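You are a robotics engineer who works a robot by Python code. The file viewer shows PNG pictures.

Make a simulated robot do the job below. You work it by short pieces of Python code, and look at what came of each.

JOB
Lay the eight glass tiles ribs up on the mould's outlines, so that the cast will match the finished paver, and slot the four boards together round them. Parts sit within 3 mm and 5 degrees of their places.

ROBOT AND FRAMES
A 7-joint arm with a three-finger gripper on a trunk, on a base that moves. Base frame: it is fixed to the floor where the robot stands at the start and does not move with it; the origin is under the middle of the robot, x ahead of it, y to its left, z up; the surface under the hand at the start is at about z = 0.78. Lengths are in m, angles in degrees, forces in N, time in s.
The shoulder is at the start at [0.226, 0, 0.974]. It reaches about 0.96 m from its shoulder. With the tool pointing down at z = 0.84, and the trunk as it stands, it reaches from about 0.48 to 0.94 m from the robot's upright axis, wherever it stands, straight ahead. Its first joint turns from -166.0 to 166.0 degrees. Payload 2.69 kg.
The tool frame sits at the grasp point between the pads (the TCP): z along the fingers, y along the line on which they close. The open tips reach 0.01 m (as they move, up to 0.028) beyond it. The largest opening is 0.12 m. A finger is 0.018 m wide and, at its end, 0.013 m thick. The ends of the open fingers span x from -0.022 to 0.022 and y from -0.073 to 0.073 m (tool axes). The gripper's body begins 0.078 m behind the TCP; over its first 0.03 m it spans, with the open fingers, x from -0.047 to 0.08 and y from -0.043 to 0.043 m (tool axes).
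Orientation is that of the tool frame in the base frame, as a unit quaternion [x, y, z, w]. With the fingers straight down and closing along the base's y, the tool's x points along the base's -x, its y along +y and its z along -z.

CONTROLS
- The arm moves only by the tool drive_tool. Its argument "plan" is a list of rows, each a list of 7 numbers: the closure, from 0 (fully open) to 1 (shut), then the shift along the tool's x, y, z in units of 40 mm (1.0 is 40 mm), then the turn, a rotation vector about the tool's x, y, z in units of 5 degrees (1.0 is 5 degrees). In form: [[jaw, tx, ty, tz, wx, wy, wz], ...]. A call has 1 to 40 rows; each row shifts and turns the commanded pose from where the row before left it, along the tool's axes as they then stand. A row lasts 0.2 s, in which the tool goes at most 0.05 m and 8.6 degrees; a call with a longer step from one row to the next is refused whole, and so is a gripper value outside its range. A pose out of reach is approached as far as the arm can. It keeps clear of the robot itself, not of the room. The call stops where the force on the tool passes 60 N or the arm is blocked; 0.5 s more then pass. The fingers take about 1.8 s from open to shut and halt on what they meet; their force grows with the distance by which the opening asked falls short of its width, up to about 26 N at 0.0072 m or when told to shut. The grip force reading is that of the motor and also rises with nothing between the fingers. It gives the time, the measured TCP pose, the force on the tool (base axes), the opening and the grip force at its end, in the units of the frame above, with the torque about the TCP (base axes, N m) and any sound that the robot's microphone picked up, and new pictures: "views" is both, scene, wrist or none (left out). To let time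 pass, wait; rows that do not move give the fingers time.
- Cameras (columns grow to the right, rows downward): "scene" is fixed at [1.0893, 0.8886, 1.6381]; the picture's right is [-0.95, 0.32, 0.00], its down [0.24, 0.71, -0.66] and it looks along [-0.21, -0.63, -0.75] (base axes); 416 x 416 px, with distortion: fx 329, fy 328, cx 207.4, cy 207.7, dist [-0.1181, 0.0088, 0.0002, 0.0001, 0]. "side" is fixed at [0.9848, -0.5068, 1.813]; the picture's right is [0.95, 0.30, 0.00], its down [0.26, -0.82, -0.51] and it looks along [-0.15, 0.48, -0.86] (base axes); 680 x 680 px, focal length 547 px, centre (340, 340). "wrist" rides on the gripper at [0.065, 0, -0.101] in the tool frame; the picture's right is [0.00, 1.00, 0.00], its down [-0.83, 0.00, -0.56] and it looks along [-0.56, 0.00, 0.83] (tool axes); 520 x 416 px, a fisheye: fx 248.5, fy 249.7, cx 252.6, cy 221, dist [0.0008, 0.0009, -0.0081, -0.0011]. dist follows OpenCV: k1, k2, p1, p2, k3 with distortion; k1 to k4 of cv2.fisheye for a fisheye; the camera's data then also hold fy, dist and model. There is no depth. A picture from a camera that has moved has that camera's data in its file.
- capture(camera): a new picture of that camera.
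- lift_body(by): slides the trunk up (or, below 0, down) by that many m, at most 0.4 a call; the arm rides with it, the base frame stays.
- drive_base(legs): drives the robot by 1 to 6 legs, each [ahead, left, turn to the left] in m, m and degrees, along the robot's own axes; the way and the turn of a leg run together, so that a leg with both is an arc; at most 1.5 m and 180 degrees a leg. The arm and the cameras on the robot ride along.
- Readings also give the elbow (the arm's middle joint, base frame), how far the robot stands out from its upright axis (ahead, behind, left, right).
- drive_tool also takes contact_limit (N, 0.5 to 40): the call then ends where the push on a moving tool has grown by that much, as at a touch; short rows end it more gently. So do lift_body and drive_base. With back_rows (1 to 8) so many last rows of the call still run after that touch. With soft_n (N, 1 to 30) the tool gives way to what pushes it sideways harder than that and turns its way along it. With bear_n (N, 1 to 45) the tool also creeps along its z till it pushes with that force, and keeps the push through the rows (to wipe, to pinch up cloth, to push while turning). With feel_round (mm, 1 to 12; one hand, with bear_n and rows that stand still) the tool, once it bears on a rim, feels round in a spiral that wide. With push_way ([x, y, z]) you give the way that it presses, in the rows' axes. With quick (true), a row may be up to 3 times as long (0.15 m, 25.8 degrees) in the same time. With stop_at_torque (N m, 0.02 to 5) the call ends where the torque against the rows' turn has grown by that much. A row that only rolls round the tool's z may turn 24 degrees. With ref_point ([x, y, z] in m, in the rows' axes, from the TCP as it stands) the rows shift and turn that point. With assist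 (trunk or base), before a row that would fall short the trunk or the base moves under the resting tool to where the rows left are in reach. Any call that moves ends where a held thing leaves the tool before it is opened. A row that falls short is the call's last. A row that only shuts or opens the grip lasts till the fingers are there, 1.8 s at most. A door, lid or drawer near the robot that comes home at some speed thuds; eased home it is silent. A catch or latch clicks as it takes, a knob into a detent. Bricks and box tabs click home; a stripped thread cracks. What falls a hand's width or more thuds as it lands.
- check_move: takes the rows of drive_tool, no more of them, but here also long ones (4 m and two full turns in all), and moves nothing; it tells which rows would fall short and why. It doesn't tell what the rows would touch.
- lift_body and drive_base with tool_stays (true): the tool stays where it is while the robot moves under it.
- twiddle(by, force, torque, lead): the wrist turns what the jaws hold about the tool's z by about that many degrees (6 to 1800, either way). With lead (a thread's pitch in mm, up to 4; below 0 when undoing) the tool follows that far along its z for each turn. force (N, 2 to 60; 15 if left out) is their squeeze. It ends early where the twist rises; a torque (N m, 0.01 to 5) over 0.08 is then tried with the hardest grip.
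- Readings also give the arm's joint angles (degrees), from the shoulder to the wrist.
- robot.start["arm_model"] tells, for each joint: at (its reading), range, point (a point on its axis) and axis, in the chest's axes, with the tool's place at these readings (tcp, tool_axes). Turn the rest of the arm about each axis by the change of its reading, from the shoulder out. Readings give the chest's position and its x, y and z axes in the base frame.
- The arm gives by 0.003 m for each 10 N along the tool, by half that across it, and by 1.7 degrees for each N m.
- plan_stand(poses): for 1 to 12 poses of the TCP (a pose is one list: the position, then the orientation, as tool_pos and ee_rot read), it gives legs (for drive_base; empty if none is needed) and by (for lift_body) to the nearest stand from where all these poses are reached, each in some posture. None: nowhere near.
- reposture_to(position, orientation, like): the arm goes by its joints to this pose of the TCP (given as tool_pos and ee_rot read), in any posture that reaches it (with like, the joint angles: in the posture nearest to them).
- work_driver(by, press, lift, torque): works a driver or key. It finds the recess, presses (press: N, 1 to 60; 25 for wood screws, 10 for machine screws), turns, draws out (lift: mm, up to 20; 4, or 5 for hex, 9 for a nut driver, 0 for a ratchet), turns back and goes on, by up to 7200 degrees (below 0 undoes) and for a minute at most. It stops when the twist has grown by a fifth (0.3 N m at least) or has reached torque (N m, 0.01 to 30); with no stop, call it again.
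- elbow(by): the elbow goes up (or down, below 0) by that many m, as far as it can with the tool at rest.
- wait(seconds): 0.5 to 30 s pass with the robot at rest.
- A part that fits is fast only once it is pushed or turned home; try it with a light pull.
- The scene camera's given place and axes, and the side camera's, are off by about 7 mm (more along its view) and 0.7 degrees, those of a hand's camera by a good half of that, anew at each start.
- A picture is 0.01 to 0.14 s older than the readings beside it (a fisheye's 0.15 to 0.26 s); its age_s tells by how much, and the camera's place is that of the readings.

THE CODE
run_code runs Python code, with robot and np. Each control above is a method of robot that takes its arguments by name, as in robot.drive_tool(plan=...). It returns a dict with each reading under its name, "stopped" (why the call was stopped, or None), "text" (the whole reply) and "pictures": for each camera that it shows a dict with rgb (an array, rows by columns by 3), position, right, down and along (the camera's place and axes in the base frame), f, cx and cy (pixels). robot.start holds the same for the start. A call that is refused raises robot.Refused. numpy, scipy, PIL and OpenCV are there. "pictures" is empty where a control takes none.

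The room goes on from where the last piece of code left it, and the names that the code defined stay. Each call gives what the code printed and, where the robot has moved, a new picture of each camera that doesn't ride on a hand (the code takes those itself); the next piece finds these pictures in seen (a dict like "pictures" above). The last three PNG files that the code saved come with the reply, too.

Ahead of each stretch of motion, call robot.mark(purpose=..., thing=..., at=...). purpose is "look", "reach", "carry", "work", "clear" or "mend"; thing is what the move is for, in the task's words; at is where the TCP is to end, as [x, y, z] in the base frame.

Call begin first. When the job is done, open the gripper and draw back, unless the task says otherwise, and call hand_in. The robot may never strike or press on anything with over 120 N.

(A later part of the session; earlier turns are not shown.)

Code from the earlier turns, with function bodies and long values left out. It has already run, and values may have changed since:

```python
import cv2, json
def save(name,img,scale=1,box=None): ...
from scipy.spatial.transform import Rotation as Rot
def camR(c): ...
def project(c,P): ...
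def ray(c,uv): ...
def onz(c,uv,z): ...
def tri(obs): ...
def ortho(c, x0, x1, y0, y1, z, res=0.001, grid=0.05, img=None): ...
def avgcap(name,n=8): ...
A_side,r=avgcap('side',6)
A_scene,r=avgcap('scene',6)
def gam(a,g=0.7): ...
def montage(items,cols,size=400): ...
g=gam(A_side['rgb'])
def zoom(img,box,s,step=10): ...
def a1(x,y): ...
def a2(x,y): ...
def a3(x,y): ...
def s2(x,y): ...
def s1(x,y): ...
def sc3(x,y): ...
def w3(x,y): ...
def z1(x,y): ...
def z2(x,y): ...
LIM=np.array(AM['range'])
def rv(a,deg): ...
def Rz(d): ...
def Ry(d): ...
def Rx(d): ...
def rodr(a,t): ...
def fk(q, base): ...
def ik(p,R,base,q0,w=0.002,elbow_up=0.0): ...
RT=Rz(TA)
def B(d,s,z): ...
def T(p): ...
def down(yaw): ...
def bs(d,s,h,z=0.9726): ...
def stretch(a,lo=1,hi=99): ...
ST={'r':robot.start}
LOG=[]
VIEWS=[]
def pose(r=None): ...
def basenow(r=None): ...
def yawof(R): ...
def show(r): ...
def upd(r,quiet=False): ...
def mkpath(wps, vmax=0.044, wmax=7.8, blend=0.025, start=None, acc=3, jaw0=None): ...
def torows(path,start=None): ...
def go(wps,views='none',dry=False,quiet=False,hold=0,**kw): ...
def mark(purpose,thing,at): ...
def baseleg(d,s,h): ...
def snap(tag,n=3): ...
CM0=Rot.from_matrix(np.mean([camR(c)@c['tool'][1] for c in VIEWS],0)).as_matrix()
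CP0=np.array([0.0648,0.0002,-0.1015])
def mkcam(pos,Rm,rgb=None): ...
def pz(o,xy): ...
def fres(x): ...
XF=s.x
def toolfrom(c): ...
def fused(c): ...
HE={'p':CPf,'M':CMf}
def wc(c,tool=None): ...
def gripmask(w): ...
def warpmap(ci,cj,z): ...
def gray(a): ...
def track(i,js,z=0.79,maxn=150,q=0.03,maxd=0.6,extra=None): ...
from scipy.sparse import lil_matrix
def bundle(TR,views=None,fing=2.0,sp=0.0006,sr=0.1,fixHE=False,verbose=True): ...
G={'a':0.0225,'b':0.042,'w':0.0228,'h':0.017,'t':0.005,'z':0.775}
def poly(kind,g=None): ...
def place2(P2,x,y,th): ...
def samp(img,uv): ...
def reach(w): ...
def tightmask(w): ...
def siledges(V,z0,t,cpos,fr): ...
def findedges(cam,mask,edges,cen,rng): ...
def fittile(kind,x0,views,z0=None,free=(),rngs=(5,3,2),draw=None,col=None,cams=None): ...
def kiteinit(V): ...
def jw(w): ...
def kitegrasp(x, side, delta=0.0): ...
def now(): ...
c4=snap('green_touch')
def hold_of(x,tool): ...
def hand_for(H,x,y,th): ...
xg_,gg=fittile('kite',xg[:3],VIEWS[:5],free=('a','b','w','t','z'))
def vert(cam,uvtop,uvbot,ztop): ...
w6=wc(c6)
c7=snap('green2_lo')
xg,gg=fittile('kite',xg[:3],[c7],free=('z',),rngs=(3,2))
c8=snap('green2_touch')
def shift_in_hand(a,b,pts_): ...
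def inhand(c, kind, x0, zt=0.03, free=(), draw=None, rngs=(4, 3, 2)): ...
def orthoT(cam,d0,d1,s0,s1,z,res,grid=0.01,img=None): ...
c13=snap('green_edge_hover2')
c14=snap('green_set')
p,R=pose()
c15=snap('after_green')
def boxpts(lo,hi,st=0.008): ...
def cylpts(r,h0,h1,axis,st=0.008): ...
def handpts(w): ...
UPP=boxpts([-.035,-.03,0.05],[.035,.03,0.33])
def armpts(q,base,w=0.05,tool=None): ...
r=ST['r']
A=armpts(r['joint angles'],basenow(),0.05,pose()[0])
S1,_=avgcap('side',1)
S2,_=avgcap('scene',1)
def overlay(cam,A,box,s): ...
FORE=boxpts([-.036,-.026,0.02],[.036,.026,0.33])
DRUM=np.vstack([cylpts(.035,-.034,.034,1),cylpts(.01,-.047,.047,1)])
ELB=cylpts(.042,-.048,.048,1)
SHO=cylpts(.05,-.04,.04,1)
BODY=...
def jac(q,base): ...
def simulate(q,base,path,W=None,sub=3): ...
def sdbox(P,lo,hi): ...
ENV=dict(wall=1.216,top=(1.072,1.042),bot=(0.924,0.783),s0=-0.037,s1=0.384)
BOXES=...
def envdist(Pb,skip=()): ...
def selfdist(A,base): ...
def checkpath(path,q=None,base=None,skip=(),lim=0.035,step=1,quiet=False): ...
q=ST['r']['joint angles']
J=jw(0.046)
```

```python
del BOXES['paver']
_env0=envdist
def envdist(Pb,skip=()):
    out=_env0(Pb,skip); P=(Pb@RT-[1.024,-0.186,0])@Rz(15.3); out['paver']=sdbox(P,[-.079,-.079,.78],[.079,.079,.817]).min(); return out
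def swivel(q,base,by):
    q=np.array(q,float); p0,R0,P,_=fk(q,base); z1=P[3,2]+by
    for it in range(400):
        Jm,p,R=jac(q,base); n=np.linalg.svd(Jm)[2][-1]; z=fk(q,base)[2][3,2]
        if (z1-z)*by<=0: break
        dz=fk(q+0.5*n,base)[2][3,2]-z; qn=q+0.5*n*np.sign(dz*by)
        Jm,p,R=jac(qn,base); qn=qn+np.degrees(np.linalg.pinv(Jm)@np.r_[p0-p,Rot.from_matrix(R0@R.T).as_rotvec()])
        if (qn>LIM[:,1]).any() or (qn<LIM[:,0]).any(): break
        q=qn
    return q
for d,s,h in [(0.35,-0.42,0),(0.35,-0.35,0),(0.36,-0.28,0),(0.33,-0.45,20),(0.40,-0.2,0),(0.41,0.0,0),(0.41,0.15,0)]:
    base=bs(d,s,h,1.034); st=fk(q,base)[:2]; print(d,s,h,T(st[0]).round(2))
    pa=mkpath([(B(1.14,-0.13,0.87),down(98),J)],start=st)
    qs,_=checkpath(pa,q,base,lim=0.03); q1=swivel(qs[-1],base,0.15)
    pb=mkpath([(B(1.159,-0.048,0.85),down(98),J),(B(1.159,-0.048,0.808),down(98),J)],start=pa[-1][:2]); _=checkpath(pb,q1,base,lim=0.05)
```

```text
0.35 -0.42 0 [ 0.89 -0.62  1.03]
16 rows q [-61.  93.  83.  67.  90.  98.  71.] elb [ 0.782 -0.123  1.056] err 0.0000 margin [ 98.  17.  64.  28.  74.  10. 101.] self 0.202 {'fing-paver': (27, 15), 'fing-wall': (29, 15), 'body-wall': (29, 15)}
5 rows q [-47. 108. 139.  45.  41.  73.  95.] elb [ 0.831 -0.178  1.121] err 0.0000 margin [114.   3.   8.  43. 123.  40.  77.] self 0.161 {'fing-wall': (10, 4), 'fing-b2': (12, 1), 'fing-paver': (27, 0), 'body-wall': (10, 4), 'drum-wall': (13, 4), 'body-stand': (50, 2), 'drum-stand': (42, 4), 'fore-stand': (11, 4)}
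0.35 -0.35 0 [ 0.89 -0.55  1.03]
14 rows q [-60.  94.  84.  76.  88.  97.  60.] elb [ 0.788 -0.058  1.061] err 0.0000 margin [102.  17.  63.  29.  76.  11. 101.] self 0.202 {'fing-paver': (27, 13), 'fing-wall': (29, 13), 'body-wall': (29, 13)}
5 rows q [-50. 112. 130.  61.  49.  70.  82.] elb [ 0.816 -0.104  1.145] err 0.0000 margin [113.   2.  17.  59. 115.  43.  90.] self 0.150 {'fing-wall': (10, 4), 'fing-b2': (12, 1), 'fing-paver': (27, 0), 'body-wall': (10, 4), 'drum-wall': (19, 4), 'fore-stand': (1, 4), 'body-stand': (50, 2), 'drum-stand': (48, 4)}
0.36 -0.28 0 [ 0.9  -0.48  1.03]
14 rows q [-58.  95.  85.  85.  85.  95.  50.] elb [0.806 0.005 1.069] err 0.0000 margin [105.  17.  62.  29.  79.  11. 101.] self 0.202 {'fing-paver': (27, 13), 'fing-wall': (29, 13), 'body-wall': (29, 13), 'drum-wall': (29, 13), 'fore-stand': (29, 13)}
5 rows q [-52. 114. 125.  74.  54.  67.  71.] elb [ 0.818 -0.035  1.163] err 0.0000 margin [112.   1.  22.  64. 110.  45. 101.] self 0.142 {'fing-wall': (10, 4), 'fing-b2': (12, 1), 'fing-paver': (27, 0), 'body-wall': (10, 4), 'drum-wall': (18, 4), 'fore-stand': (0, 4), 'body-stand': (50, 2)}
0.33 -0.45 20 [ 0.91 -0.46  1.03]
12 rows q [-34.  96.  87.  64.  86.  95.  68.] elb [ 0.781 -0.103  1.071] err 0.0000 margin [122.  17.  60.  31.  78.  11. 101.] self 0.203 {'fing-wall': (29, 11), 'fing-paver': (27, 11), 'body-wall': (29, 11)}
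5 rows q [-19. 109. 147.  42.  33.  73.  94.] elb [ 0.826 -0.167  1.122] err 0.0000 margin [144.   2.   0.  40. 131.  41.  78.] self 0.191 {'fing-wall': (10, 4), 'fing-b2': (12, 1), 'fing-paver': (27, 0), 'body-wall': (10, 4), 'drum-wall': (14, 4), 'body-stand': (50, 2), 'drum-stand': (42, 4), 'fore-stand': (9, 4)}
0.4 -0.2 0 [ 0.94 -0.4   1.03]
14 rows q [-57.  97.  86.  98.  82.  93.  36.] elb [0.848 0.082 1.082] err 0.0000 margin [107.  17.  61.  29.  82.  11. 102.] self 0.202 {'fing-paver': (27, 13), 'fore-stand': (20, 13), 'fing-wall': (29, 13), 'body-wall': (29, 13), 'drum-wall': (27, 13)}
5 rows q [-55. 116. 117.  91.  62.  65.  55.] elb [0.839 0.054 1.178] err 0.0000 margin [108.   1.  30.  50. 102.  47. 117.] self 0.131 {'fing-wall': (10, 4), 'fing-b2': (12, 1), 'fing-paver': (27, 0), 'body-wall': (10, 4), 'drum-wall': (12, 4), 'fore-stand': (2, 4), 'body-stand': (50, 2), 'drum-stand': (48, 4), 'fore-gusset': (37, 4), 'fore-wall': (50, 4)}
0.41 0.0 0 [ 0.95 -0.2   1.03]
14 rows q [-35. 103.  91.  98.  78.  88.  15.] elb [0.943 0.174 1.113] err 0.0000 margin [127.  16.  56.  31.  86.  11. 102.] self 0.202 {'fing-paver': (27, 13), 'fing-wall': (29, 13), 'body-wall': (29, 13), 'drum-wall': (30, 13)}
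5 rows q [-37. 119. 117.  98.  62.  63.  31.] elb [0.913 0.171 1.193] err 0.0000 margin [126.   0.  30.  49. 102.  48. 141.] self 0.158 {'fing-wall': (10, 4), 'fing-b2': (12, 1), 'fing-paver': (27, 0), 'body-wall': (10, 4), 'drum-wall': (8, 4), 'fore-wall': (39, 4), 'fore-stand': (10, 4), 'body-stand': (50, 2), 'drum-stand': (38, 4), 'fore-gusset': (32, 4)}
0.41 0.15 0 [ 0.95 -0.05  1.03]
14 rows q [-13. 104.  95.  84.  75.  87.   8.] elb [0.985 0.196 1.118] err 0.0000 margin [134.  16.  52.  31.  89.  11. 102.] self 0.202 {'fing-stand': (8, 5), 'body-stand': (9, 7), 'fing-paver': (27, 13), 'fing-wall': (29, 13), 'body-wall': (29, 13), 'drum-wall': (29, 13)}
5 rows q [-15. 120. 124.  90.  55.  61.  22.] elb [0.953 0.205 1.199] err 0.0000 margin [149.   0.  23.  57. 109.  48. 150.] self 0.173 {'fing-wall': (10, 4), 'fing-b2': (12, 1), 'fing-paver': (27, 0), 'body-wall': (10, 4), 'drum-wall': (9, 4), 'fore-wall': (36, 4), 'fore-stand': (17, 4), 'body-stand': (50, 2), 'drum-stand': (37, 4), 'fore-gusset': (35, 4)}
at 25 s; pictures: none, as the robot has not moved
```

```python
DRUM=cylpts(.035,-.034,.034,1)
for d,s,h in [(0.40,0.22,0),(0.40,0.27,0),(0.40,0.32,0),(0.42,0.27,0),(0.40,0.38,0)]:
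    base=bs(d,s,h,1.034); print(d,s,h)
    for tg,yw in (((1.159,-0.048),98),((1.162,0.175),122)):
        q1,e,a,P=ik(B(*tg,0.808),down(yw),base,[0,120,125,80,55,60,30],elbow_up=0.3)
        _=checkpath([(B(*tg,0.808),down(yw),J)],q1,base,lim=0.04)
print(basenow())
cam=wc(c13)
for uv in [(329,14),(391.5,63),(417,19)]: print(onz(cam,uv,0.03)[0]-[basenow()[0],basenow()[1],0])
save('w1.png',zoom(gam(S1['rgb']),(0,280,230,520),4,20)); save('w2.png',zoom(gam(S2['rgb']),(260,20,416,280),4,20)); save('w3.png',gam(c15['rgb']),2)
```

```text
0.4 0.22 0
1 rows q [  3. 124. 141.  80.  39.  58.  27.] elb [0.938 0.183 1.213] err 0.0000 margin [161.   0.   6.  67. 125.  57. 145.] self 0.180 {'fing-wall': (10, 0), 'fing-b2': (15, 0), 'body-wall': (10, 0), 'drum-wall': (9, 0), 'drum-stand': (37, 0), 'fore-wall': (36, 0), 'fore-stand': (17, 0)}
1 rows q [-32. 124. 126.  95.  53.  58.  13.] elb [0.904 0.359 1.218] err 0.0000 margin [132.   0.  21.  52. 111.  57. 159.] self 0.165 {'fing-wall': (11, 0), 'body-wall': (-8, 0), 'drum-wall': (5, 0), 'drum-stand': (40, 0), 'fore-wall': (35, 0), 'fore-stand': (15, 0)}
0.4 0.27 0
1 rows q [ 12. 123. 147.  73.  32.  59.  28.] elb [0.934 0.185 1.204] err 0.0000 margin [152.   1.   0.  71. 132.  56. 144.] self 0.182 {'fing-wall': (10, 0), 'fing-b2': (15, 0), 'body-wall': (10, 0), 'drum-wall': (9, 0), 'drum-stand': (37, 0), 'fore-wall': (36, 0), 'fore-stand': (15, 0), 'fore-gusset': (38, 0)}
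1 rows q [-25. 124. 127.  94.  51.  58.   9.] elb [0.918 0.378 1.218] err 0.0000 margin [139.   0.  20.  53. 113.  57. 163.] self 0.170 {'fing-wall': (11, 0), 'body-wall': (-8, 0), 'drum-wall': (5, 0), 'drum-stand': (40, 0), 'fore-wall': (34, 0), 'fore-stand': (17, 0)}
0.4 0.32 0
1 rows q [ 18. 119. 147.  64.  32.  63.  26.] elb [0.935 0.2   1.18 ] err 0.0000 margin [146.   5.   0.  62. 132.  52. 146.] self 0.194 {'fing-wall': (10, 0), 'fing-b2': (15, 0), 'body-wall': (10, 0), 'drum-wall': (9, 0), 'drum-stand': (37, 0), 'fore-wall': (38, 0), 'fore-stand': (11, 0), 'fore-gusset': (32, 0)}
1 rows q [-18. 124. 129.  91.  49.  58.   6.] elb [0.93  0.392 1.217] err 0.0000 margin [146.   0.  18.  56. 115.  57. 166.] self 0.175 {'fing-wall': (11, 0), 'body-wall': (-8, 0), 'drum-wall': (5, 0), 'drum-stand': (40, 0), 'fore-wall': (33, 0), 'fore-stand': (18, 0)}
0.42 0.27 0
1 rows q [ 10. 124. 143.  78.  36.  58.  24.] elb [0.952 0.196 1.212] err 0.0000 margin [154.   0.   4.  69. 128.  57. 148.] self 0.177 {'fing-wall': (10, 0), 'fing-b2': (15, 0), 'body-wall': (10, 0), 'drum-wall': (9, 0), 'drum-stand': (37, 0), 'fore-wall': (35, 0), 'fore-stand': (19, 0), 'fore-gusset': (39, 0)}
1 rows q [-29. 124. 124.  98.  55.  58.   5.] elb [0.932 0.392 1.219] err 0.0000 margin [135.   0.  23.  49. 109.  57. 167.] self 0.166 {'fing-wall': (11, 0), 'body-wall': (-8, 0), 'drum-wall': (5, 0), 'drum-stand': (40, 0), 'fore-wall': (33, 0), 'fore-stand': (19, 0)}
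0.4 0.38 0
1 rows q [ 26. 112. 147.  49.  33.  70.  26.] elb [0.929 0.213 1.141] err 0.0000 margin [138.  12.   0.  47. 131.  45. 146.] self 0.213 {'fing-wall': (10, 0), 'fing-b2': (15, 0), 'body-wall': (10, 0), 'drum-wall': (9, 0), 'drum-stand': (37, 0), 'fore-stand': (3, 0), 'fore-gusset': (21, 0)}
1 rows q [ -9. 124. 134.  86.  45.  58.   4.] elb [0.938 0.402 1.215] err 0.0000 margin [155.   0.  13.  61. 119.  57. 168.] self 0.179 {'fing-wall': (11, 0), 'body-wall': (-8, 0), 'drum-wall': (6, 0), 'drum-stand': (40, 0), 'fore-wall': (33, 0), 'fore-stand': (19, 0)}
(0.1322, -0.0654, -4.1, 0.9748)
[ 0.1041 -0.1644  0.03  ]
[0.1253 0.1232 0.03  ]
[-0.1266  0.1325  0.03  ]
at 25 s; pictures: w1.png, w2.png, w3.png
```

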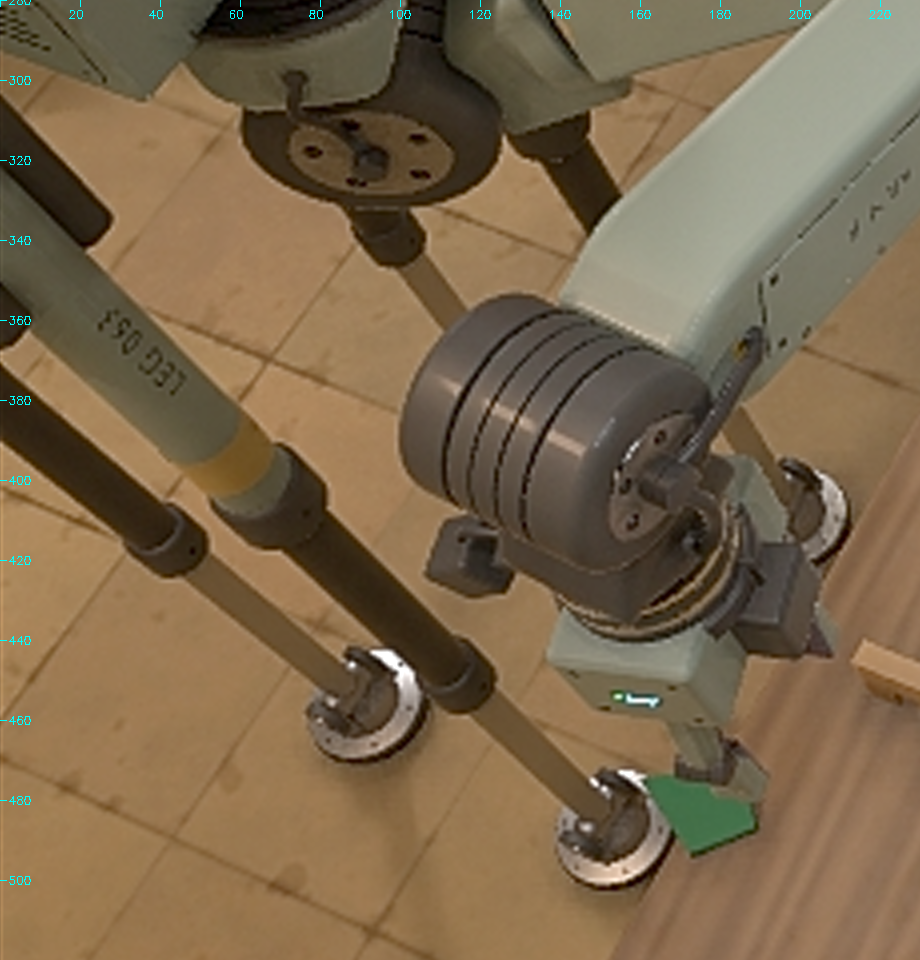

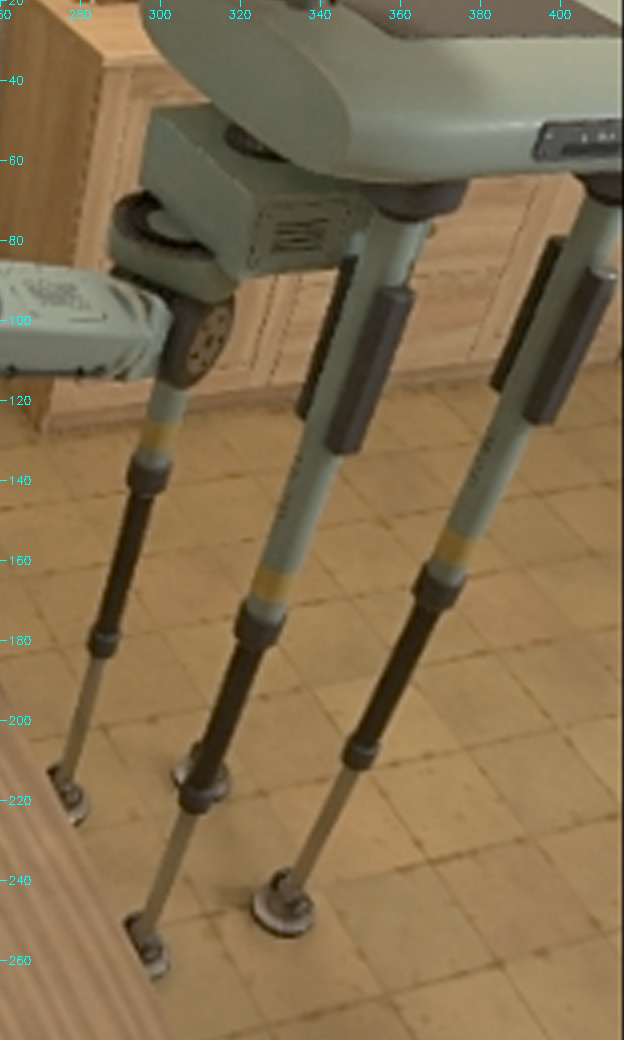

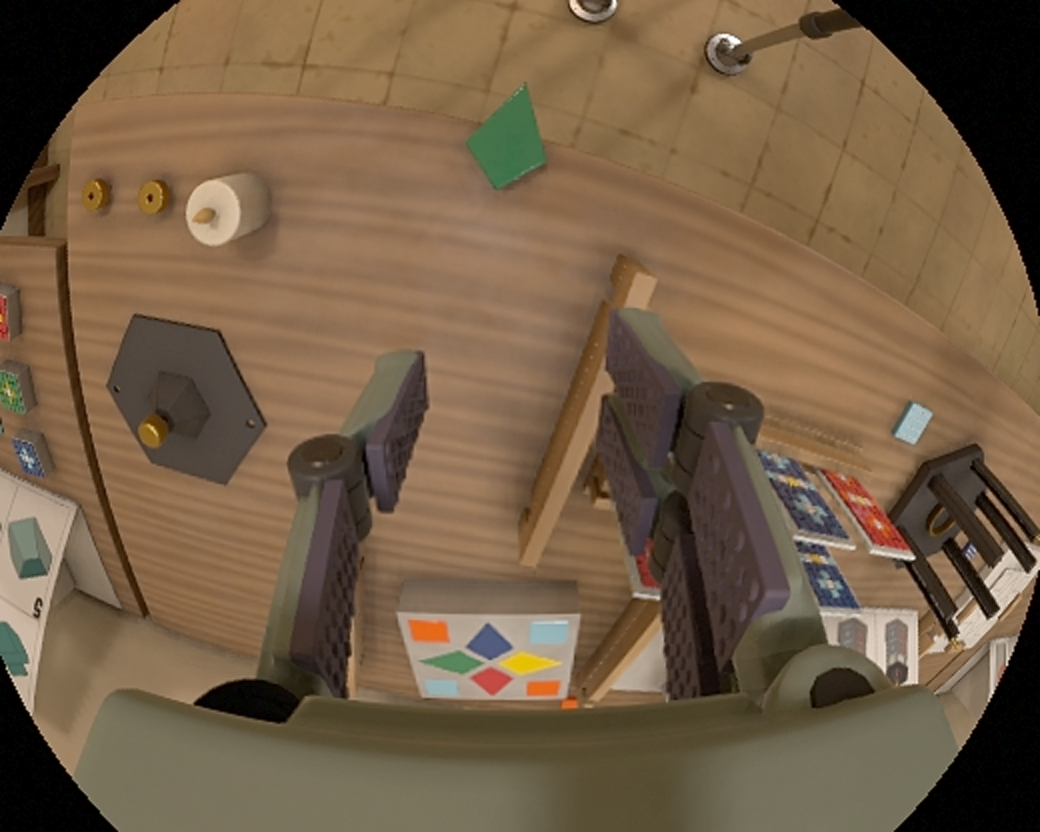

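```python
mark('reach','orange square tile by the wall',B(1.159,-0.048,0.808))
r=upd(robot.lift_body(by=0.057))
r=upd(robot.drive_base(legs=[baseleg(0.418,0.27,0)])); b=basenow(); print(b,T([b[0],b[1],0]),r['trunk travel left (down, up)'])
c16=snap('at_P')
save('w1.png',gam(c16['rgb']),2)
J=jw(0.046)
pa=mkpath([(B(0.97,-0.13,1.0),down(45),J),(B(1.12,-0.16,0.93),down(98),J)]); qs,_=checkpath(pa,lim=0.05)
```

```text
t=25.9 stop: None | p [ 0.6563 -0.3108  1.0267] T [ 0.6782 -0.2595  1.0267] yaw 10.1 zax [ 0.    -0.004 -1.   ] | F [1.2, 0.3, -0.5] w 0.0492 gf 0.1 | q [-30.4, 108.0, 63.2, 116.5, 61.1, 104.0, 71.7] elbT [0.67  0.09  1.156] chz 1.0307
t=29.2 stop: None | p [ 0.9621 -0.0212  1.0269] T [0.9609 0.0527 1.0269] yaw 9.4 zax [ 0.    -0.004 -1.   ] | F [-0.8, 0.2, 0.5] w 0.0492 gf 0.1 | q [-30.4, 108.1, 63.1, 116.5, 61.1, 104.1, 71.7] elbT [0.956 0.4   1.158] chz 1.0303
(0.4415, 0.2274, -4.6, 1.0303) [0.4228 0.2606 0.    ] [-0.608, 0.005]
14 rows q [  9. 110. 100.  65.  67.  90.   5.] elb [0.979 0.173 1.15 ] err 0.0000 margin [136.   8.  47.  32.  97.  12. 103.] self 0.188 {'fing-stand': (44, 2), 'fing-wall': (49, 13), 'body-wall': (49, 13)}
at 29 s; pictures: scene, side, w1.png
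```

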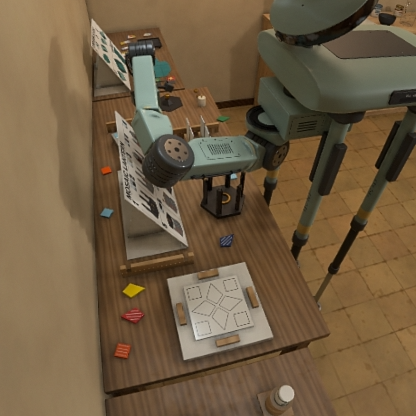

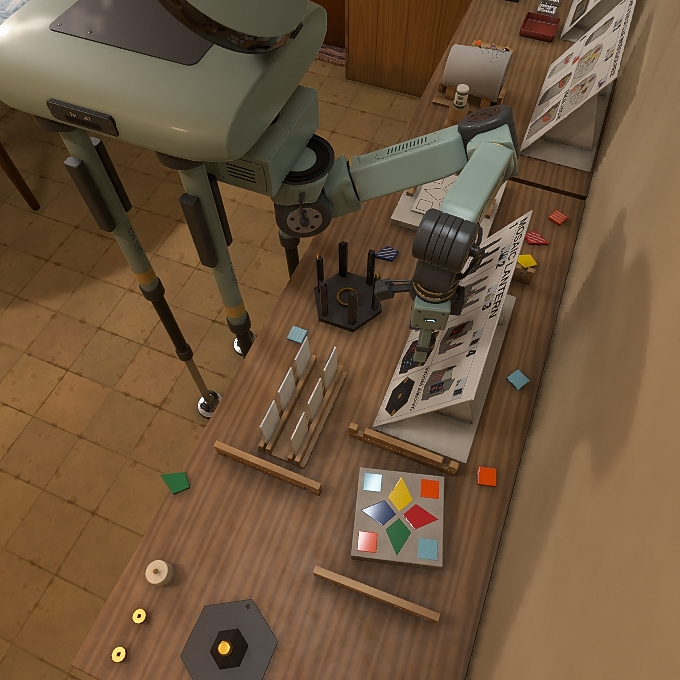

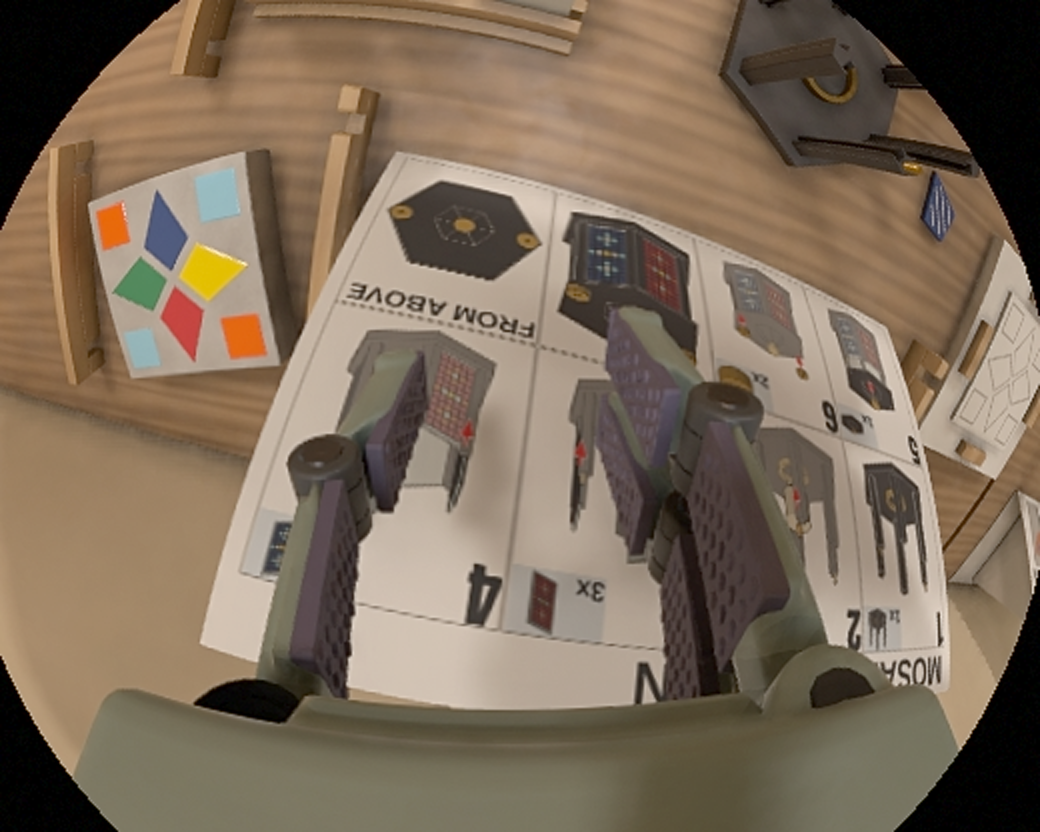

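```python
r=go([(B(0.97,-0.13,1.0),down(45),J),(B(1.125,-0.15,0.92),down(98),J)],start=now(),hold=2)
c17=snap('or_s_hi')
save('w1.png',gam(c17['rgb']),2.5)
```

```text
t=32.5 stop: None | p [ 1.1105 -0.234   0.92  ] T [ 1.1252 -0.1481  0.92  ] yaw 98.1 zax [-0.005 -0.003 -1.   ] | F [-0.6, 0.1, -0.9] w 0.0456 gf 0.0 | q [6.1, 107.4, 95.8, 67.2, 71.5, 91.4, 4.7] elbT [0.989 0.183 1.136] chz 1.0308
   >> mean force: [0.59, 0.25, -0.12]
   >> joints allow a turn about the tool's z of: [170.0, -180.0]
   err mm [0.3 1.9 0. ] deg [-0.18  0.31  0.11]
at 33 s; pictures: scene, side, w1.png
```

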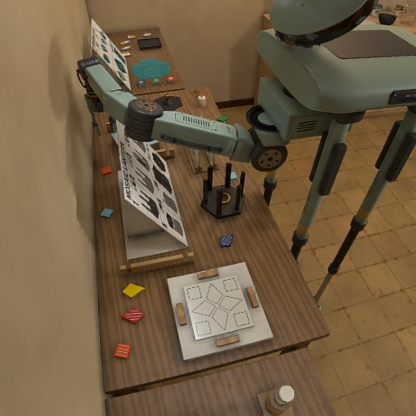

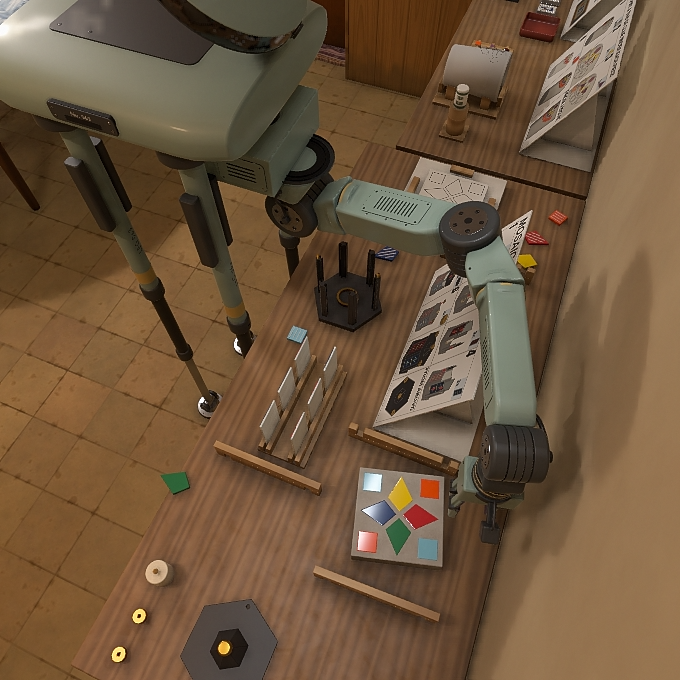

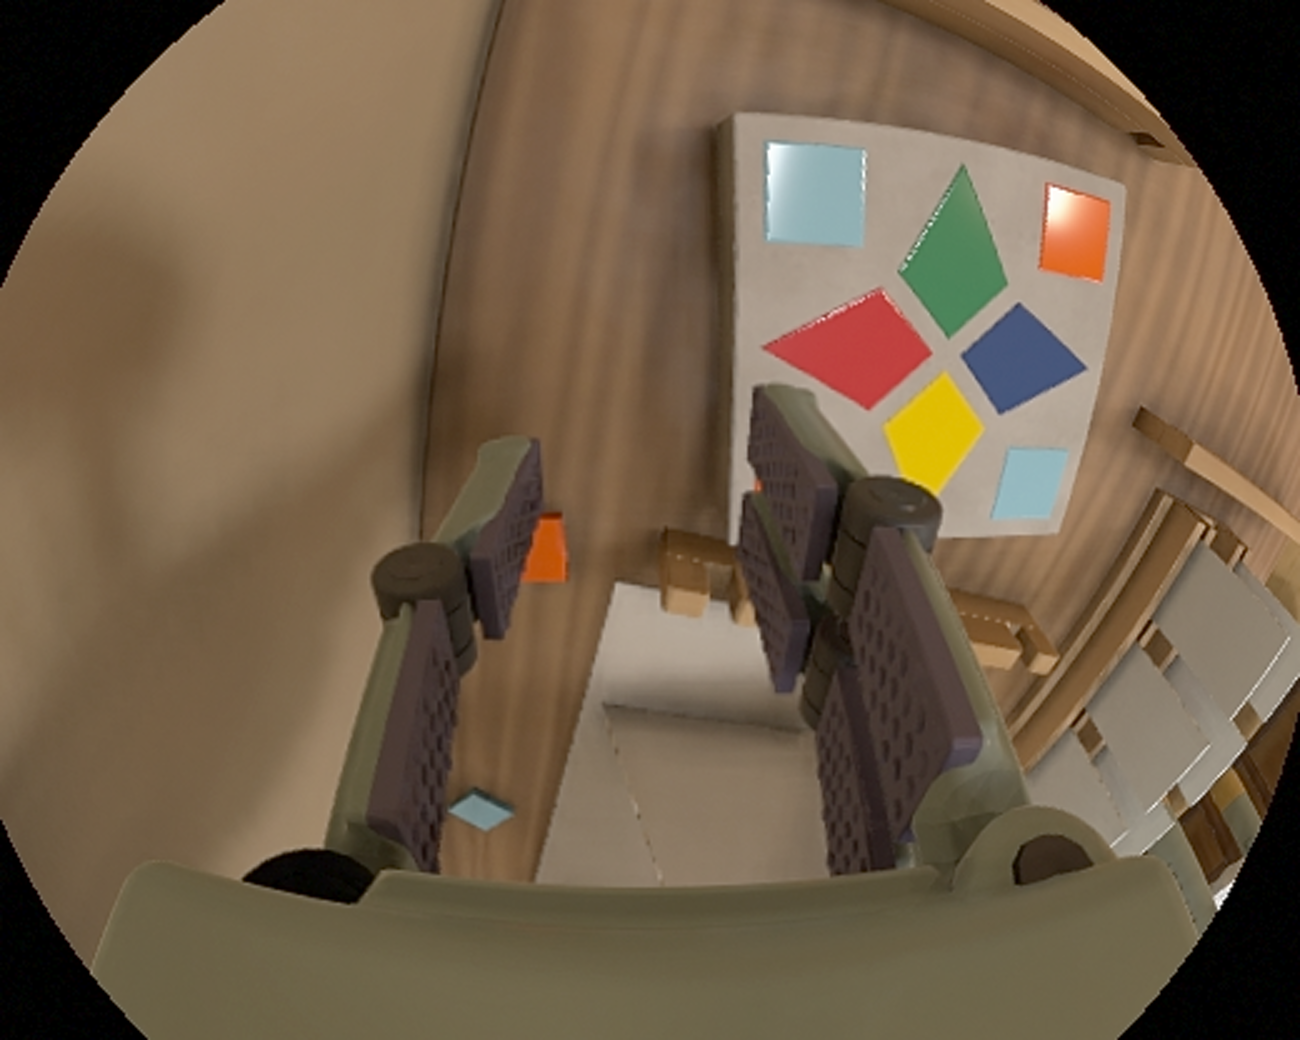

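```python
import inspect
IDX={id(v):i for i,v in enumerate(VIEWS)}
def ix(c): return [i for i,v in enumerate(VIEWS) if v is c][0]
for i in (1,2,3,6,7,10,11,15): VIEWS[i]['sp']=0.003
def regionmask(c,Pb):
    m=np.zeros((416,520),np.uint8); Pb=np.asarray(Pb); Q=np.vstack([Pb[i]+np.linspace(0,1,8)[:,None]*(Pb[(i+1)%len(Pb)]-Pb[i]) for i in range(len(Pb))])
    cv2.fillPoly(m,[project(wc(c),Q).astype(np.int32)],255); return m
def bundle(TR,views=None,fing=2.0,sp=0.0006,sr=0.1,fixHE=False,verbose=True,hez=None):
    views=views or sorted({j for t in TR for j in t}); vi={j:k for k,j in enumerate(views)}
    T0=[fused(VIEWS[j]) for j in views]; cams={j:wc(VIEWS[j],T0[vi[j]]) for j in views}
    SP=np.array([VIEWS[j].get('sp',sp) for j in views])[:,None]; SR=np.radians(sr)*SP/sp
    X=[];keep=[]
    for t in TR:
        P,e=tri([(cams[j],uv) for j,uv in t.items()])
        if max(np.linalg.norm(project(cams[j],P)-uv) for j,uv in t.items())<7 and 0.6<P[2]<1.2: X.append(P); keep.append(t)
    X=np.array(X); ob=[(vi[j],k,uv) for k,t in enumerate(keep) for j,uv in t.items()]
    oi=np.array([o[0] for o in ob]); ok=np.array([o[1] for o in ob]); ouv=np.array([o[2] for o in ob]); nv=len(views)
    h0=np.r_[HE['p']-CP0,Rot.from_matrix(CM0.T@HE['M']).as_rotvec()]
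    c0=mkcam(np.zeros(3),np.eye(3))
    def unpack(x):
        hp=CP0+x[:3]; hM=CM0@Rot.from_rotvec(x[3:6]).as_matrix(); D=x[10:10+6*nv].reshape(nv,6)
        Ps=np.array([t[0] for t in T0])+D[:,:3]; Rs=Rot.from_rotvec(D[:,3:]).as_matrix()@np.array([t[1] for t in T0])
        return hp,hM,Ps,Rs,D,x[10+6*nv:].reshape(-1,3)
    def rep(x):
        hp,hM,Ps,Rs,D,XX=unpack(x)
        Q=(np.einsum('nji,nj->ni',Rs[oi],XX[ok]-Ps[oi])-hp)@hM.T
        return project(c0,Q)-ouv
    def f(x):
        D=x[10:10+6*nv].reshape(nv,6); e=rep(x)/0.3; n=np.linalg.norm(e,axis=1,keepdims=True)+1e-9
        e=e*np.sqrt(np.log1p(n**2/2)*2)/n
        pri=(x[:6]-h0)/1e-6 if fixHE else np.r_[x[:3]/0.004,x[3:6]/0.007]
        if hez is not None and not fixHE: pri[2]=(x[2]-hez)/0.0001
        return np.r_[e.ravel(),(D[:,:3]/SP).ravel(),(D[:,3:]/SR).ravel(),pri,fres(x[:10])/fing]
    x=np.r_[h0,XF[6:],np.zeros(6*nv),X.ravel()]
    m=2*len(ob); nres=len(f(x)); S=lil_matrix((nres,len(x)),dtype=int); S[:,:10]=1; S[m:m+6*nv,10:10+6*nv]=1
    for n,(a,k,_) in enumerate(ob): S[2*n:2*n+2,10+6*a:16+6*a]=1; S[2*n:2*n+2,10+6*nv+3*k:13+6*nv+3*k]=1
    from scipy.optimize._numdiff import approx_derivative, group_columns
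    grp=group_columns(S); lam=1e-4; r0=f(x)
    for it in range(60):
        Jm=approx_derivative(f,x,method='2-point',abs_step=1e-7,f0=r0,sparsity=(S,grp)); Hh=(Jm.T@Jm).toarray(); gq=Jm.T@r0
        while True:
            dx=-np.linalg.solve(Hh+lam*np.diag(np.diag(Hh))+1e-6*np.eye(len(x)),gq); r1=f(x+dx)
            if r1@r1<=r0@r0 or lam>1e3: break
            lam*=10
        done=r0@r0-r1@r1<1e-3; x=x+dx; r0=r1; lam=max(lam/10,1e-9)
        if done: break
    hp,hM,Ps,Rs,D,XX=unpack(x); sd=np.sqrt(np.diag(np.linalg.inv(Hh+1e-6*np.eye(len(x))))[:6])
    HE['p'],HE['M']=hp,hM
    for j in views: VIEWS[j]['ba']=(Ps[vi[j]],Rs[vi[j]])
    if verbose:
        print('pts',len(XX),'med px',np.median(np.linalg.norm(rep(x),axis=1)).round(2),'HE mm',(x[:3]*1000).round(2),'deg',np.degrees(x[3:6]).round(2),'sd',(sd[:3]*1000).round(2),np.degrees(sd[3:]).round(2))
        print({j:(D[vi[j],:3]*1000).round(1).tolist()+[int((oi==vi[j]).sum())] for j in views})
    return XX,keep,x
PAV=np.array([B(*(np.array([1.024,-0.186])+(Rz(15.3)@[a,b,0])[:2]),0.817) for a,b in ((.09,.09),(-.09,.09),(-.09,-.09),(.09,-.09))])
i16,i17=ix(c16),ix(c17)
TRA=track(1,[0,2,3,6,14],q=0.01,maxn=150)+track(2,[3,4,8,0,6,14],q=0.01,maxn=120)+track(14,[0,1,12,13],q=0.01,maxn=150)+track(12,[13,14],z=0.78,q=0.01,maxn=60,maxd=0.3)
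TRA+=track(i16,[i17,0,1,2,14],z=0.817,q=0.01,extra=regionmask(c16,PAV))+track(i17,[i16,0,1,14],z=0.817,q=0.01,extra=regionmask(c17,PAV))
XX,keep,xb=bundle(TRA,fing=8.0,hez=0.001)
print(_ if False else '')
xe,ge=fittile('kite',[*B(0.621,-0.275,0)[:2],176],[c14,c15],free=('z',),z0=0.78)
_=fittile('kite',xg_[:3],VIEWS[:5],free=('z','a','b','w'),z0=0.78)
_=inhand(c13,'kite',[0.010,0,151],free=('z',))
```

```text
pts 177 med px 0.1 HE mm [-2.73 -2.38  1.01] deg [-0.21 -0.15  0.25] sd [0.82 0.78 0.1 ] [0.17 0.12 0.12]
{0: [-0.3, 0.2, 0.5, 76], 1: [0.6, -0.4, 0.9, 116], 2: [-0.2, 0.5, 0.5, 61], 3: [0.7, 0.9, 1.1, 30], 4: [0.1, 0.1, -0.1, 3], 6: [-0.4, 1.0, 1.7, 13], 8: [0.2, 0.2, 0.2, 2], 12: [0.1, 0.3, -0.1, 4], 13: [-0.0, -0.2, 0.2, 2], 14: [0.1, -0.3, -0.6, 110], 15: [0.3, -1.2, 0.1, 38], 16: [-0.2, -0.2, -0.3, 27]}

kite xy [ 0.5958 -0.3242] T [ 0.6189 -0.2775] th 176.32 {'z': 0.7812} n [[12, 7, 12, 0], [12, 12, 12, 12]] rms 0.76
kite xy [ 0.8397 -0.3413] T [ 0.8634 -0.2759] th 139.32 {'z': 0.7832, 'a': 0.0224, 'b': 0.0415, 'w': 0.0223} n [[12, 12, 12, 12], [12, 12, 12, 12], [12, 12, 12, 12], [12, 12, 12, 12], [12, 12, 12, 0]] rms 0.50
kite xy [0.0114 0.0001] T [0.0114 0.001 ] th 152.75 {'z': -0.0322} n [[12, 8, 12, 0]] rms 0.28
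at 33 s; pictures: none, as the robot has not moved
```

```python
G['t']=0.0025
_=fittile('kite',xg_[:3],VIEWS[:5],free=('z','a','b','w','t'),z0=0.783)
_=fittile('kite',xe[:3],[c14,c15],free=('z','a','b','w'),z0=0.783)
_=fittile('kite',xg[:3],[c7,c8],free=('z',),z0=0.783)
_=fittile('kite',xg_[:3],[c4],free=('z',),z0=0.783)
_=fittile('kite',xe[:3],[c15],free=('z',),z0=0.783)
_=inhand(c13,'kite',[0.010,0,151],free=('z',),zt=0.025)
pv=XX[(np.abs((XX@RT-[1.024,-0.186,0])@Rz(15.3))[:,:2]<0.07).all(1)]; print('paver z',np.median(pv[:,2]),len(pv))
cam=wc(c17); cam['rgb']=gam(cam['rgb'])
save('w1.png',orthoT(cam,0.98,1.26,-0.34,0.26,0.780,0.0005,0.02))
save('w2.png',np.hstack([zoom(gam(c17['rgb']),(195,190,245,245),12),zoom(gam(c17['rgb']),(168,298,218,353),12)]))
save('w3.png',np.hstack([zoom(gam(c16['rgb']),(85,300,135,345),12),zoom(g,(455,380,505,425),12)]))
```

```text
kite xy [ 0.8396 -0.3412] T [ 0.8633 -0.2758] th 139.84 {'z': 0.7858, 'a': 0.0229, 'b': 0.0419, 'w': 0.0228, 't': 0.0026} n [[12, 12, 12, 12], [12, 12, 12, 12], [12, 12, 12, 12], [12, 12, 12, 12], [12, 12, 12, 0]] rms 0.45
kite xy [ 0.5955 -0.3243] T [ 0.6187 -0.2776] th 177.31 {'z': 0.7847, 'a': 0.0221, 'b': 0.0405, 'w': 0.0231} n [[12, 7, 12, 0], [12, 12, 12, 12]] rms 0.53
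kite xy [ 0.833  -0.3411] T [ 0.8568 -0.2762] th 146.87 {'z': 0.7862} n [[12, 12, 12, 12], [12, 12, 12, 0]] rms 0.64
kite xy [ 0.8393 -0.342 ] T [ 0.8631 -0.2766] th 140.81 {'z': 0.7863} n [[12, 12, 12, 0]] rms 0.23
kite xy [ 0.5958 -0.3246] T [ 0.619 -0.278] th 176.35 {'z': 0.7828} n [[12, 12, 12, 12]] rms 0.16
kite xy [0.0081 0.0004] T [0.0081 0.001 ] th 152.52 {'z': -0.0245} n [[12, 8, 12, 0]] rms 0.22
paver z 0.8218189067715724 57
at 33 s; pictures: w1.png, w2.png, w3.png
```

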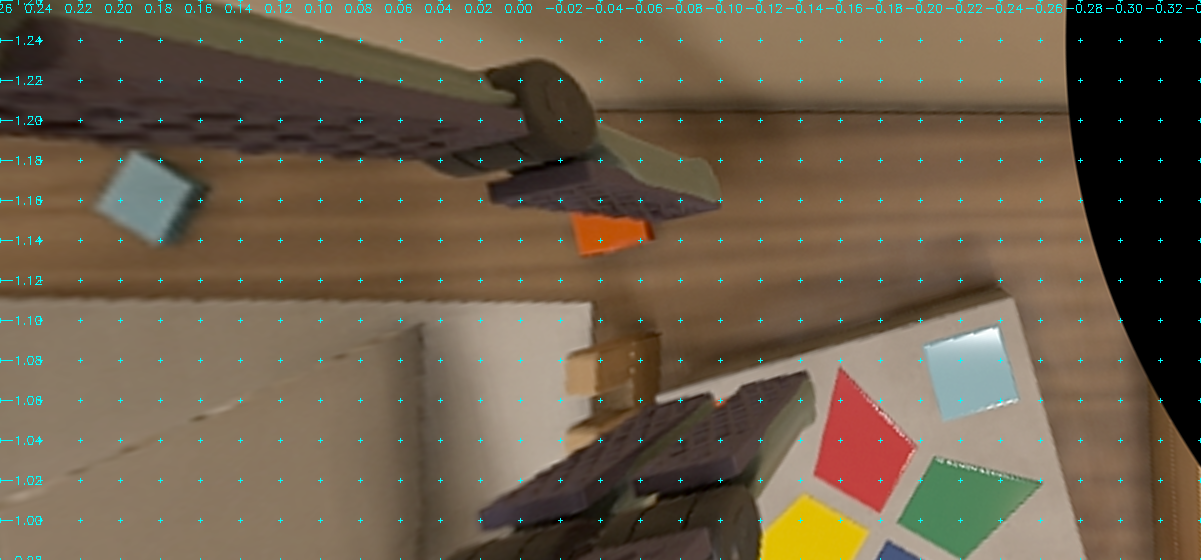

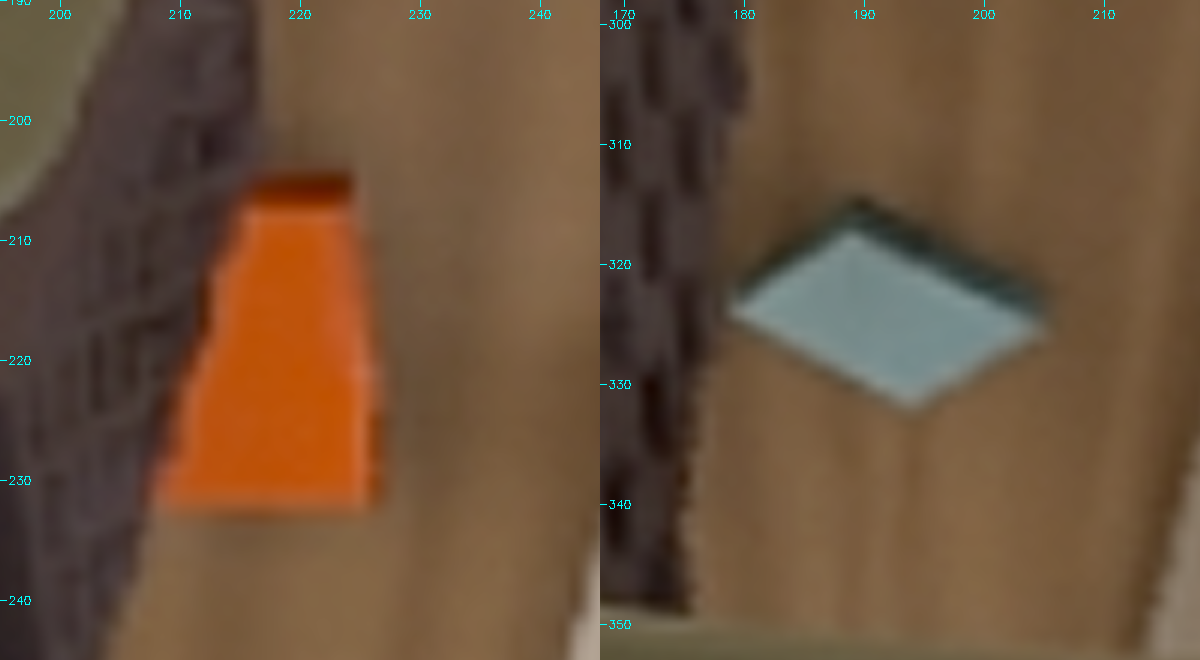

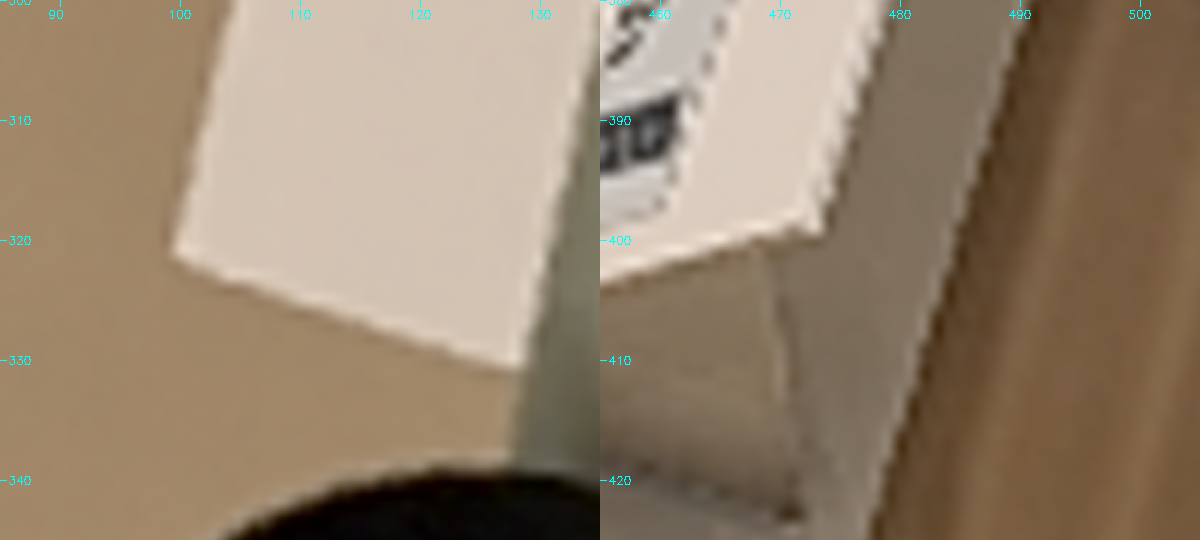

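```python
G.update(z=0.7835,a=0.0227,b=0.0419,w=0.0227)
w16=wc(c16); w17=wc(c17)
o=T(w16['position']); d=T(ray(w16,(99.3,321.3))[0]); print('corner by s',o+d*(-0.036-o[1])/d[1], 'by z',o+d*(1.042-o[2])/d[2])
print('bottom',T(onz(w16,(198.5,76),0.785)[0]))
# register side camera with wrist-measured tile centres
def pv_c(cam,uv): return onz(cam,uv,0.8215)[0]
lb_w=onz(w17,[(168+250/12,298+228/12),(168+445/12,298+326/12),(168+312/12,298+410/12),(168+127/12,298+311/12)],0.786); print('lb_s',lb_w@RT,np.linalg.norm(lb_w-np.roll(lb_w,1,0),axis=1))
or_w=onz(w17,[(195+358/12,190+205/12),(195+382/12,190+510/12),(195+150/12,190+510/12)],0.786); print('or_s',or_w@RT,np.linalg.norm(or_w[0]-or_w[1]))
reg=[(pv_c(w17,(815/2.5,194/2.5)),s2(911,597),None),(pv_c(w17,(1076/2.5,232/2.5)),s2(670,567),a2(408,377)),(pv_c(w17,(1030/2.5,483/2.5)),s2(690,329),a2(483,476)),
     (lb_w.mean(0),(518.2,379.2),a2(131,1056)),(onz(w6,[(480+355/14,140+378/14)],0.786)[0],z1(161,681),None),(np.r_[xg_[:2]+[-.0005,.0015],0.786],(295.8,533.4),None),(onz(w16,(937.5/2,209/2),0.786)[0],(388.2,252.6),a1(874,149))]
for P,a,b in reg: print(T(P).round(4),(project(A_side,P)-a).round(1),None if b is None else (project(A_scene,P)-b).round(1))
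```

```text
corner by s [ 1.0636 -0.036   1.0483] by z [ 1.0763 -0.0417  1.042 ]
bottom [ 0.9184 -0.0367  0.785 ]
lb_s [[1.1667 0.1544 0.786 ]
 [1.1374 0.1713 0.786 ]
 [1.1554 0.2029 0.786 ]
 [1.1843 0.1838 0.786 ]] [0.0342 0.0338 0.0364 0.0346]
or_s [[ 1.1393 -0.0677  0.786 ]
 [ 1.1314 -0.0343  0.786 ]
 [ 1.1538 -0.029   0.786 ]] 0.03427779798222483
[ 1.0852 -0.2218  0.8215] [-7.   0.1] None
[ 0.9852 -0.2504  0.8215] [-7.1  0.8] [ 4.9 -1.9]
[ 0.9577 -0.15    0.8215] [-6.5  0.8] [ 5.  -1.7]
[1.1609 0.1781 0.786 ] [-6.7  0. ] [ 5.1 -0.9]
[0.6922 0.0998 0.786 ] [-5.   3.2] None
[ 0.8634 -0.2759  0.786 ] [-4.6 -0.4] None
[0.7957 0.3897 0.786 ] [-6.7  1.9] [ 5.9 -2.6]
at 33 s; pictures: none, as the robot has not moved
```

```python
ENV.update(wall=1.207,top=(1.067,1.047),bot=(0.918,0.785),s0=-0.038,s1=0.383)
BOXES.update(b2=([0.879,-0.069,0.78],[1.094,-0.056,0.826]),b1=([0.911,0.428,0.78],[1.128,0.442,0.826]),b4=([0.912,-0.33,0.78],[1.13,-0.315,0.826]),table=([0.606,-0.6,0.752],[1.205,0.75,0.78]))
G['h']=0.0172
xo=np.r_[B(1.152,-0.047,0)[:2],8.9]
q=ST['r']['joint angles']; base=basenow()
for by in (0.06,0.09,0.15):
    q1=swivel(q,base,by); print(by,q1.round(0),T(fk(q1,base)[2][3]))
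    pb=mkpath([(B(1.15,-0.08,0.895),down(98.9),J),([*xo[:2],0.86],down(98.9),J),([*xo[:2],0.808],down(98.9),J)],start=fk(q1,base)[:2],vmax=0.02); _=checkpath(pb,q1,base,lim=0.04)
```

```text
0.06 [ 10. 120. 117.  67.  51.  80.  11.] [0.9586 0.172  1.1957]
11 rows q [ -3. 116. 121.  82.  57.  66.  12.] elb [0.982 0.245 1.171] err 0.0000 margin [155.   4.  26.  65. 107.  35. 159.] self 0.181 {'fing-wall': (8, 10), 'body-wall': (8, 10), 'drum-wall': (9, 8), 'fing-b2': (14, 10), 'fore-wall': (33, 10), 'fore-stand': (14, 10), 'drum-stand': (38, 9), 'fore-gusset': (24, 10), 'fing-paver': (36, 10)}
0.09 [ 13. 124. 126.  67.  43.  76.  14.] [0.9443 0.1611 1.2146]
11 rows q [ -0. 119. 128.  82.  51.  63.  15.] elb [0.973 0.231 1.189] err 0.0000 margin [152.   0.  19.  65. 113.  39. 156.] self 0.167 {'fing-wall': (8, 10), 'body-wall': (8, 10), 'drum-wall': (9, 8), 'fing-b2': (14, 10), 'fore-wall': (33, 10), 'fore-stand': (16, 10), 'drum-stand': (37, 9), 'fing-paver': (36, 10), 'fore-gusset': (29, 10)}
0.15 [ 13. 124. 126.  67.  43.  76.  14.] [0.9443 0.1611 1.2146]
11 rows q [ -0. 119. 128.  82.  51.  63.  15.] elb [0.973 0.231 1.189] err 0.0000 margin [152.   0.  19.  65. 113.  39. 156.] self 0.167 {'fing-wall': (8, 10), 'body-wall': (8, 10), 'drum-wall': (9, 8), 'fing-b2': (14, 10), 'fore-wall': (33, 10), 'fore-stand': (16, 10), 'drum-stand': (37, 9), 'fing-paver': (36, 10), 'fore-gusset': (29, 10)}
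at 33 s; pictures: none, as the robot has not moved
```

```python
r=upd(robot.elbow(by=0.07))
J=jw(0.044)
wp=[(B(1.146,-0.08,0.895),down(98.9),J),(B(1.149,-0.048,0.85),down(98.9),J)]
qs,best=checkpath(mkpath(wp,vmax=0.025),lim=0.04)
if min(v[0] for v in best.values())>0.006:
    r=go(wp,vmax=0.025,hold=2)
    c18=snap('or_s_lo')
    xo,_=fittile('square',xo,[c18],draw='f.png')
    save('w1.png',gam(c18['rgb']),2)
```

```text
t=33.7 stop: None | p [ 1.1103 -0.2341  0.92  ] T [ 1.125  -0.1482  0.92  ] yaw 98.0 zax [-0.003 -0.003 -1.   ] | F [0.4, -0.2, 0.3] w 0.0456 gf 0.0 | q [11.3, 121.7, 121.0, 67.3, 47.8, 78.4, 12.3] elbT [0.954 0.164 1.207] chz 1.0302
8 rows q [ -2. 122. 123.  82.  51.  67.  14.] elb [0.966 0.241 1.203] err 0.0000 margin [153.   1.  24.  65. 113.  37. 158.] self 0.174 {'fing-wall': (12, 7), 'body-wall': (11, 7), 'drum-wall': (12, 7), 'fing-b2': (19, 6), 'fore-wall': (37, 7), 'fore-stand': (38, 7)}
t=35.7 stop: None | p [ 1.1419 -0.137   0.8508] T [ 1.149  -0.049   0.8508] yaw 98.8 zax [ 0. -0. -1.] | F [1.1, -0.9, 0.9] w 0.0444 gf 0.0 | q [-8.3, 109.1, 104.3, 81.9, 68.8, 79.4, 7.5] elbT [0.994 0.273 1.14 ] chz 1.0305
   >> mean force: [0.11, 0.18, 0.22]
   >> joints allow a turn about the tool's z of: [160.0, -180.0]
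   err mm [-0.  -1.   0.8] deg [ 0.    0.   -0.14]
square xy [ 1.1444 -0.1361] T [ 1.1515 -0.0479] th 10.19 {} n [[12, 12, 12, 12]] rms 1.24
at 36 s; pictures: scene, side, f.png, w1.png
```

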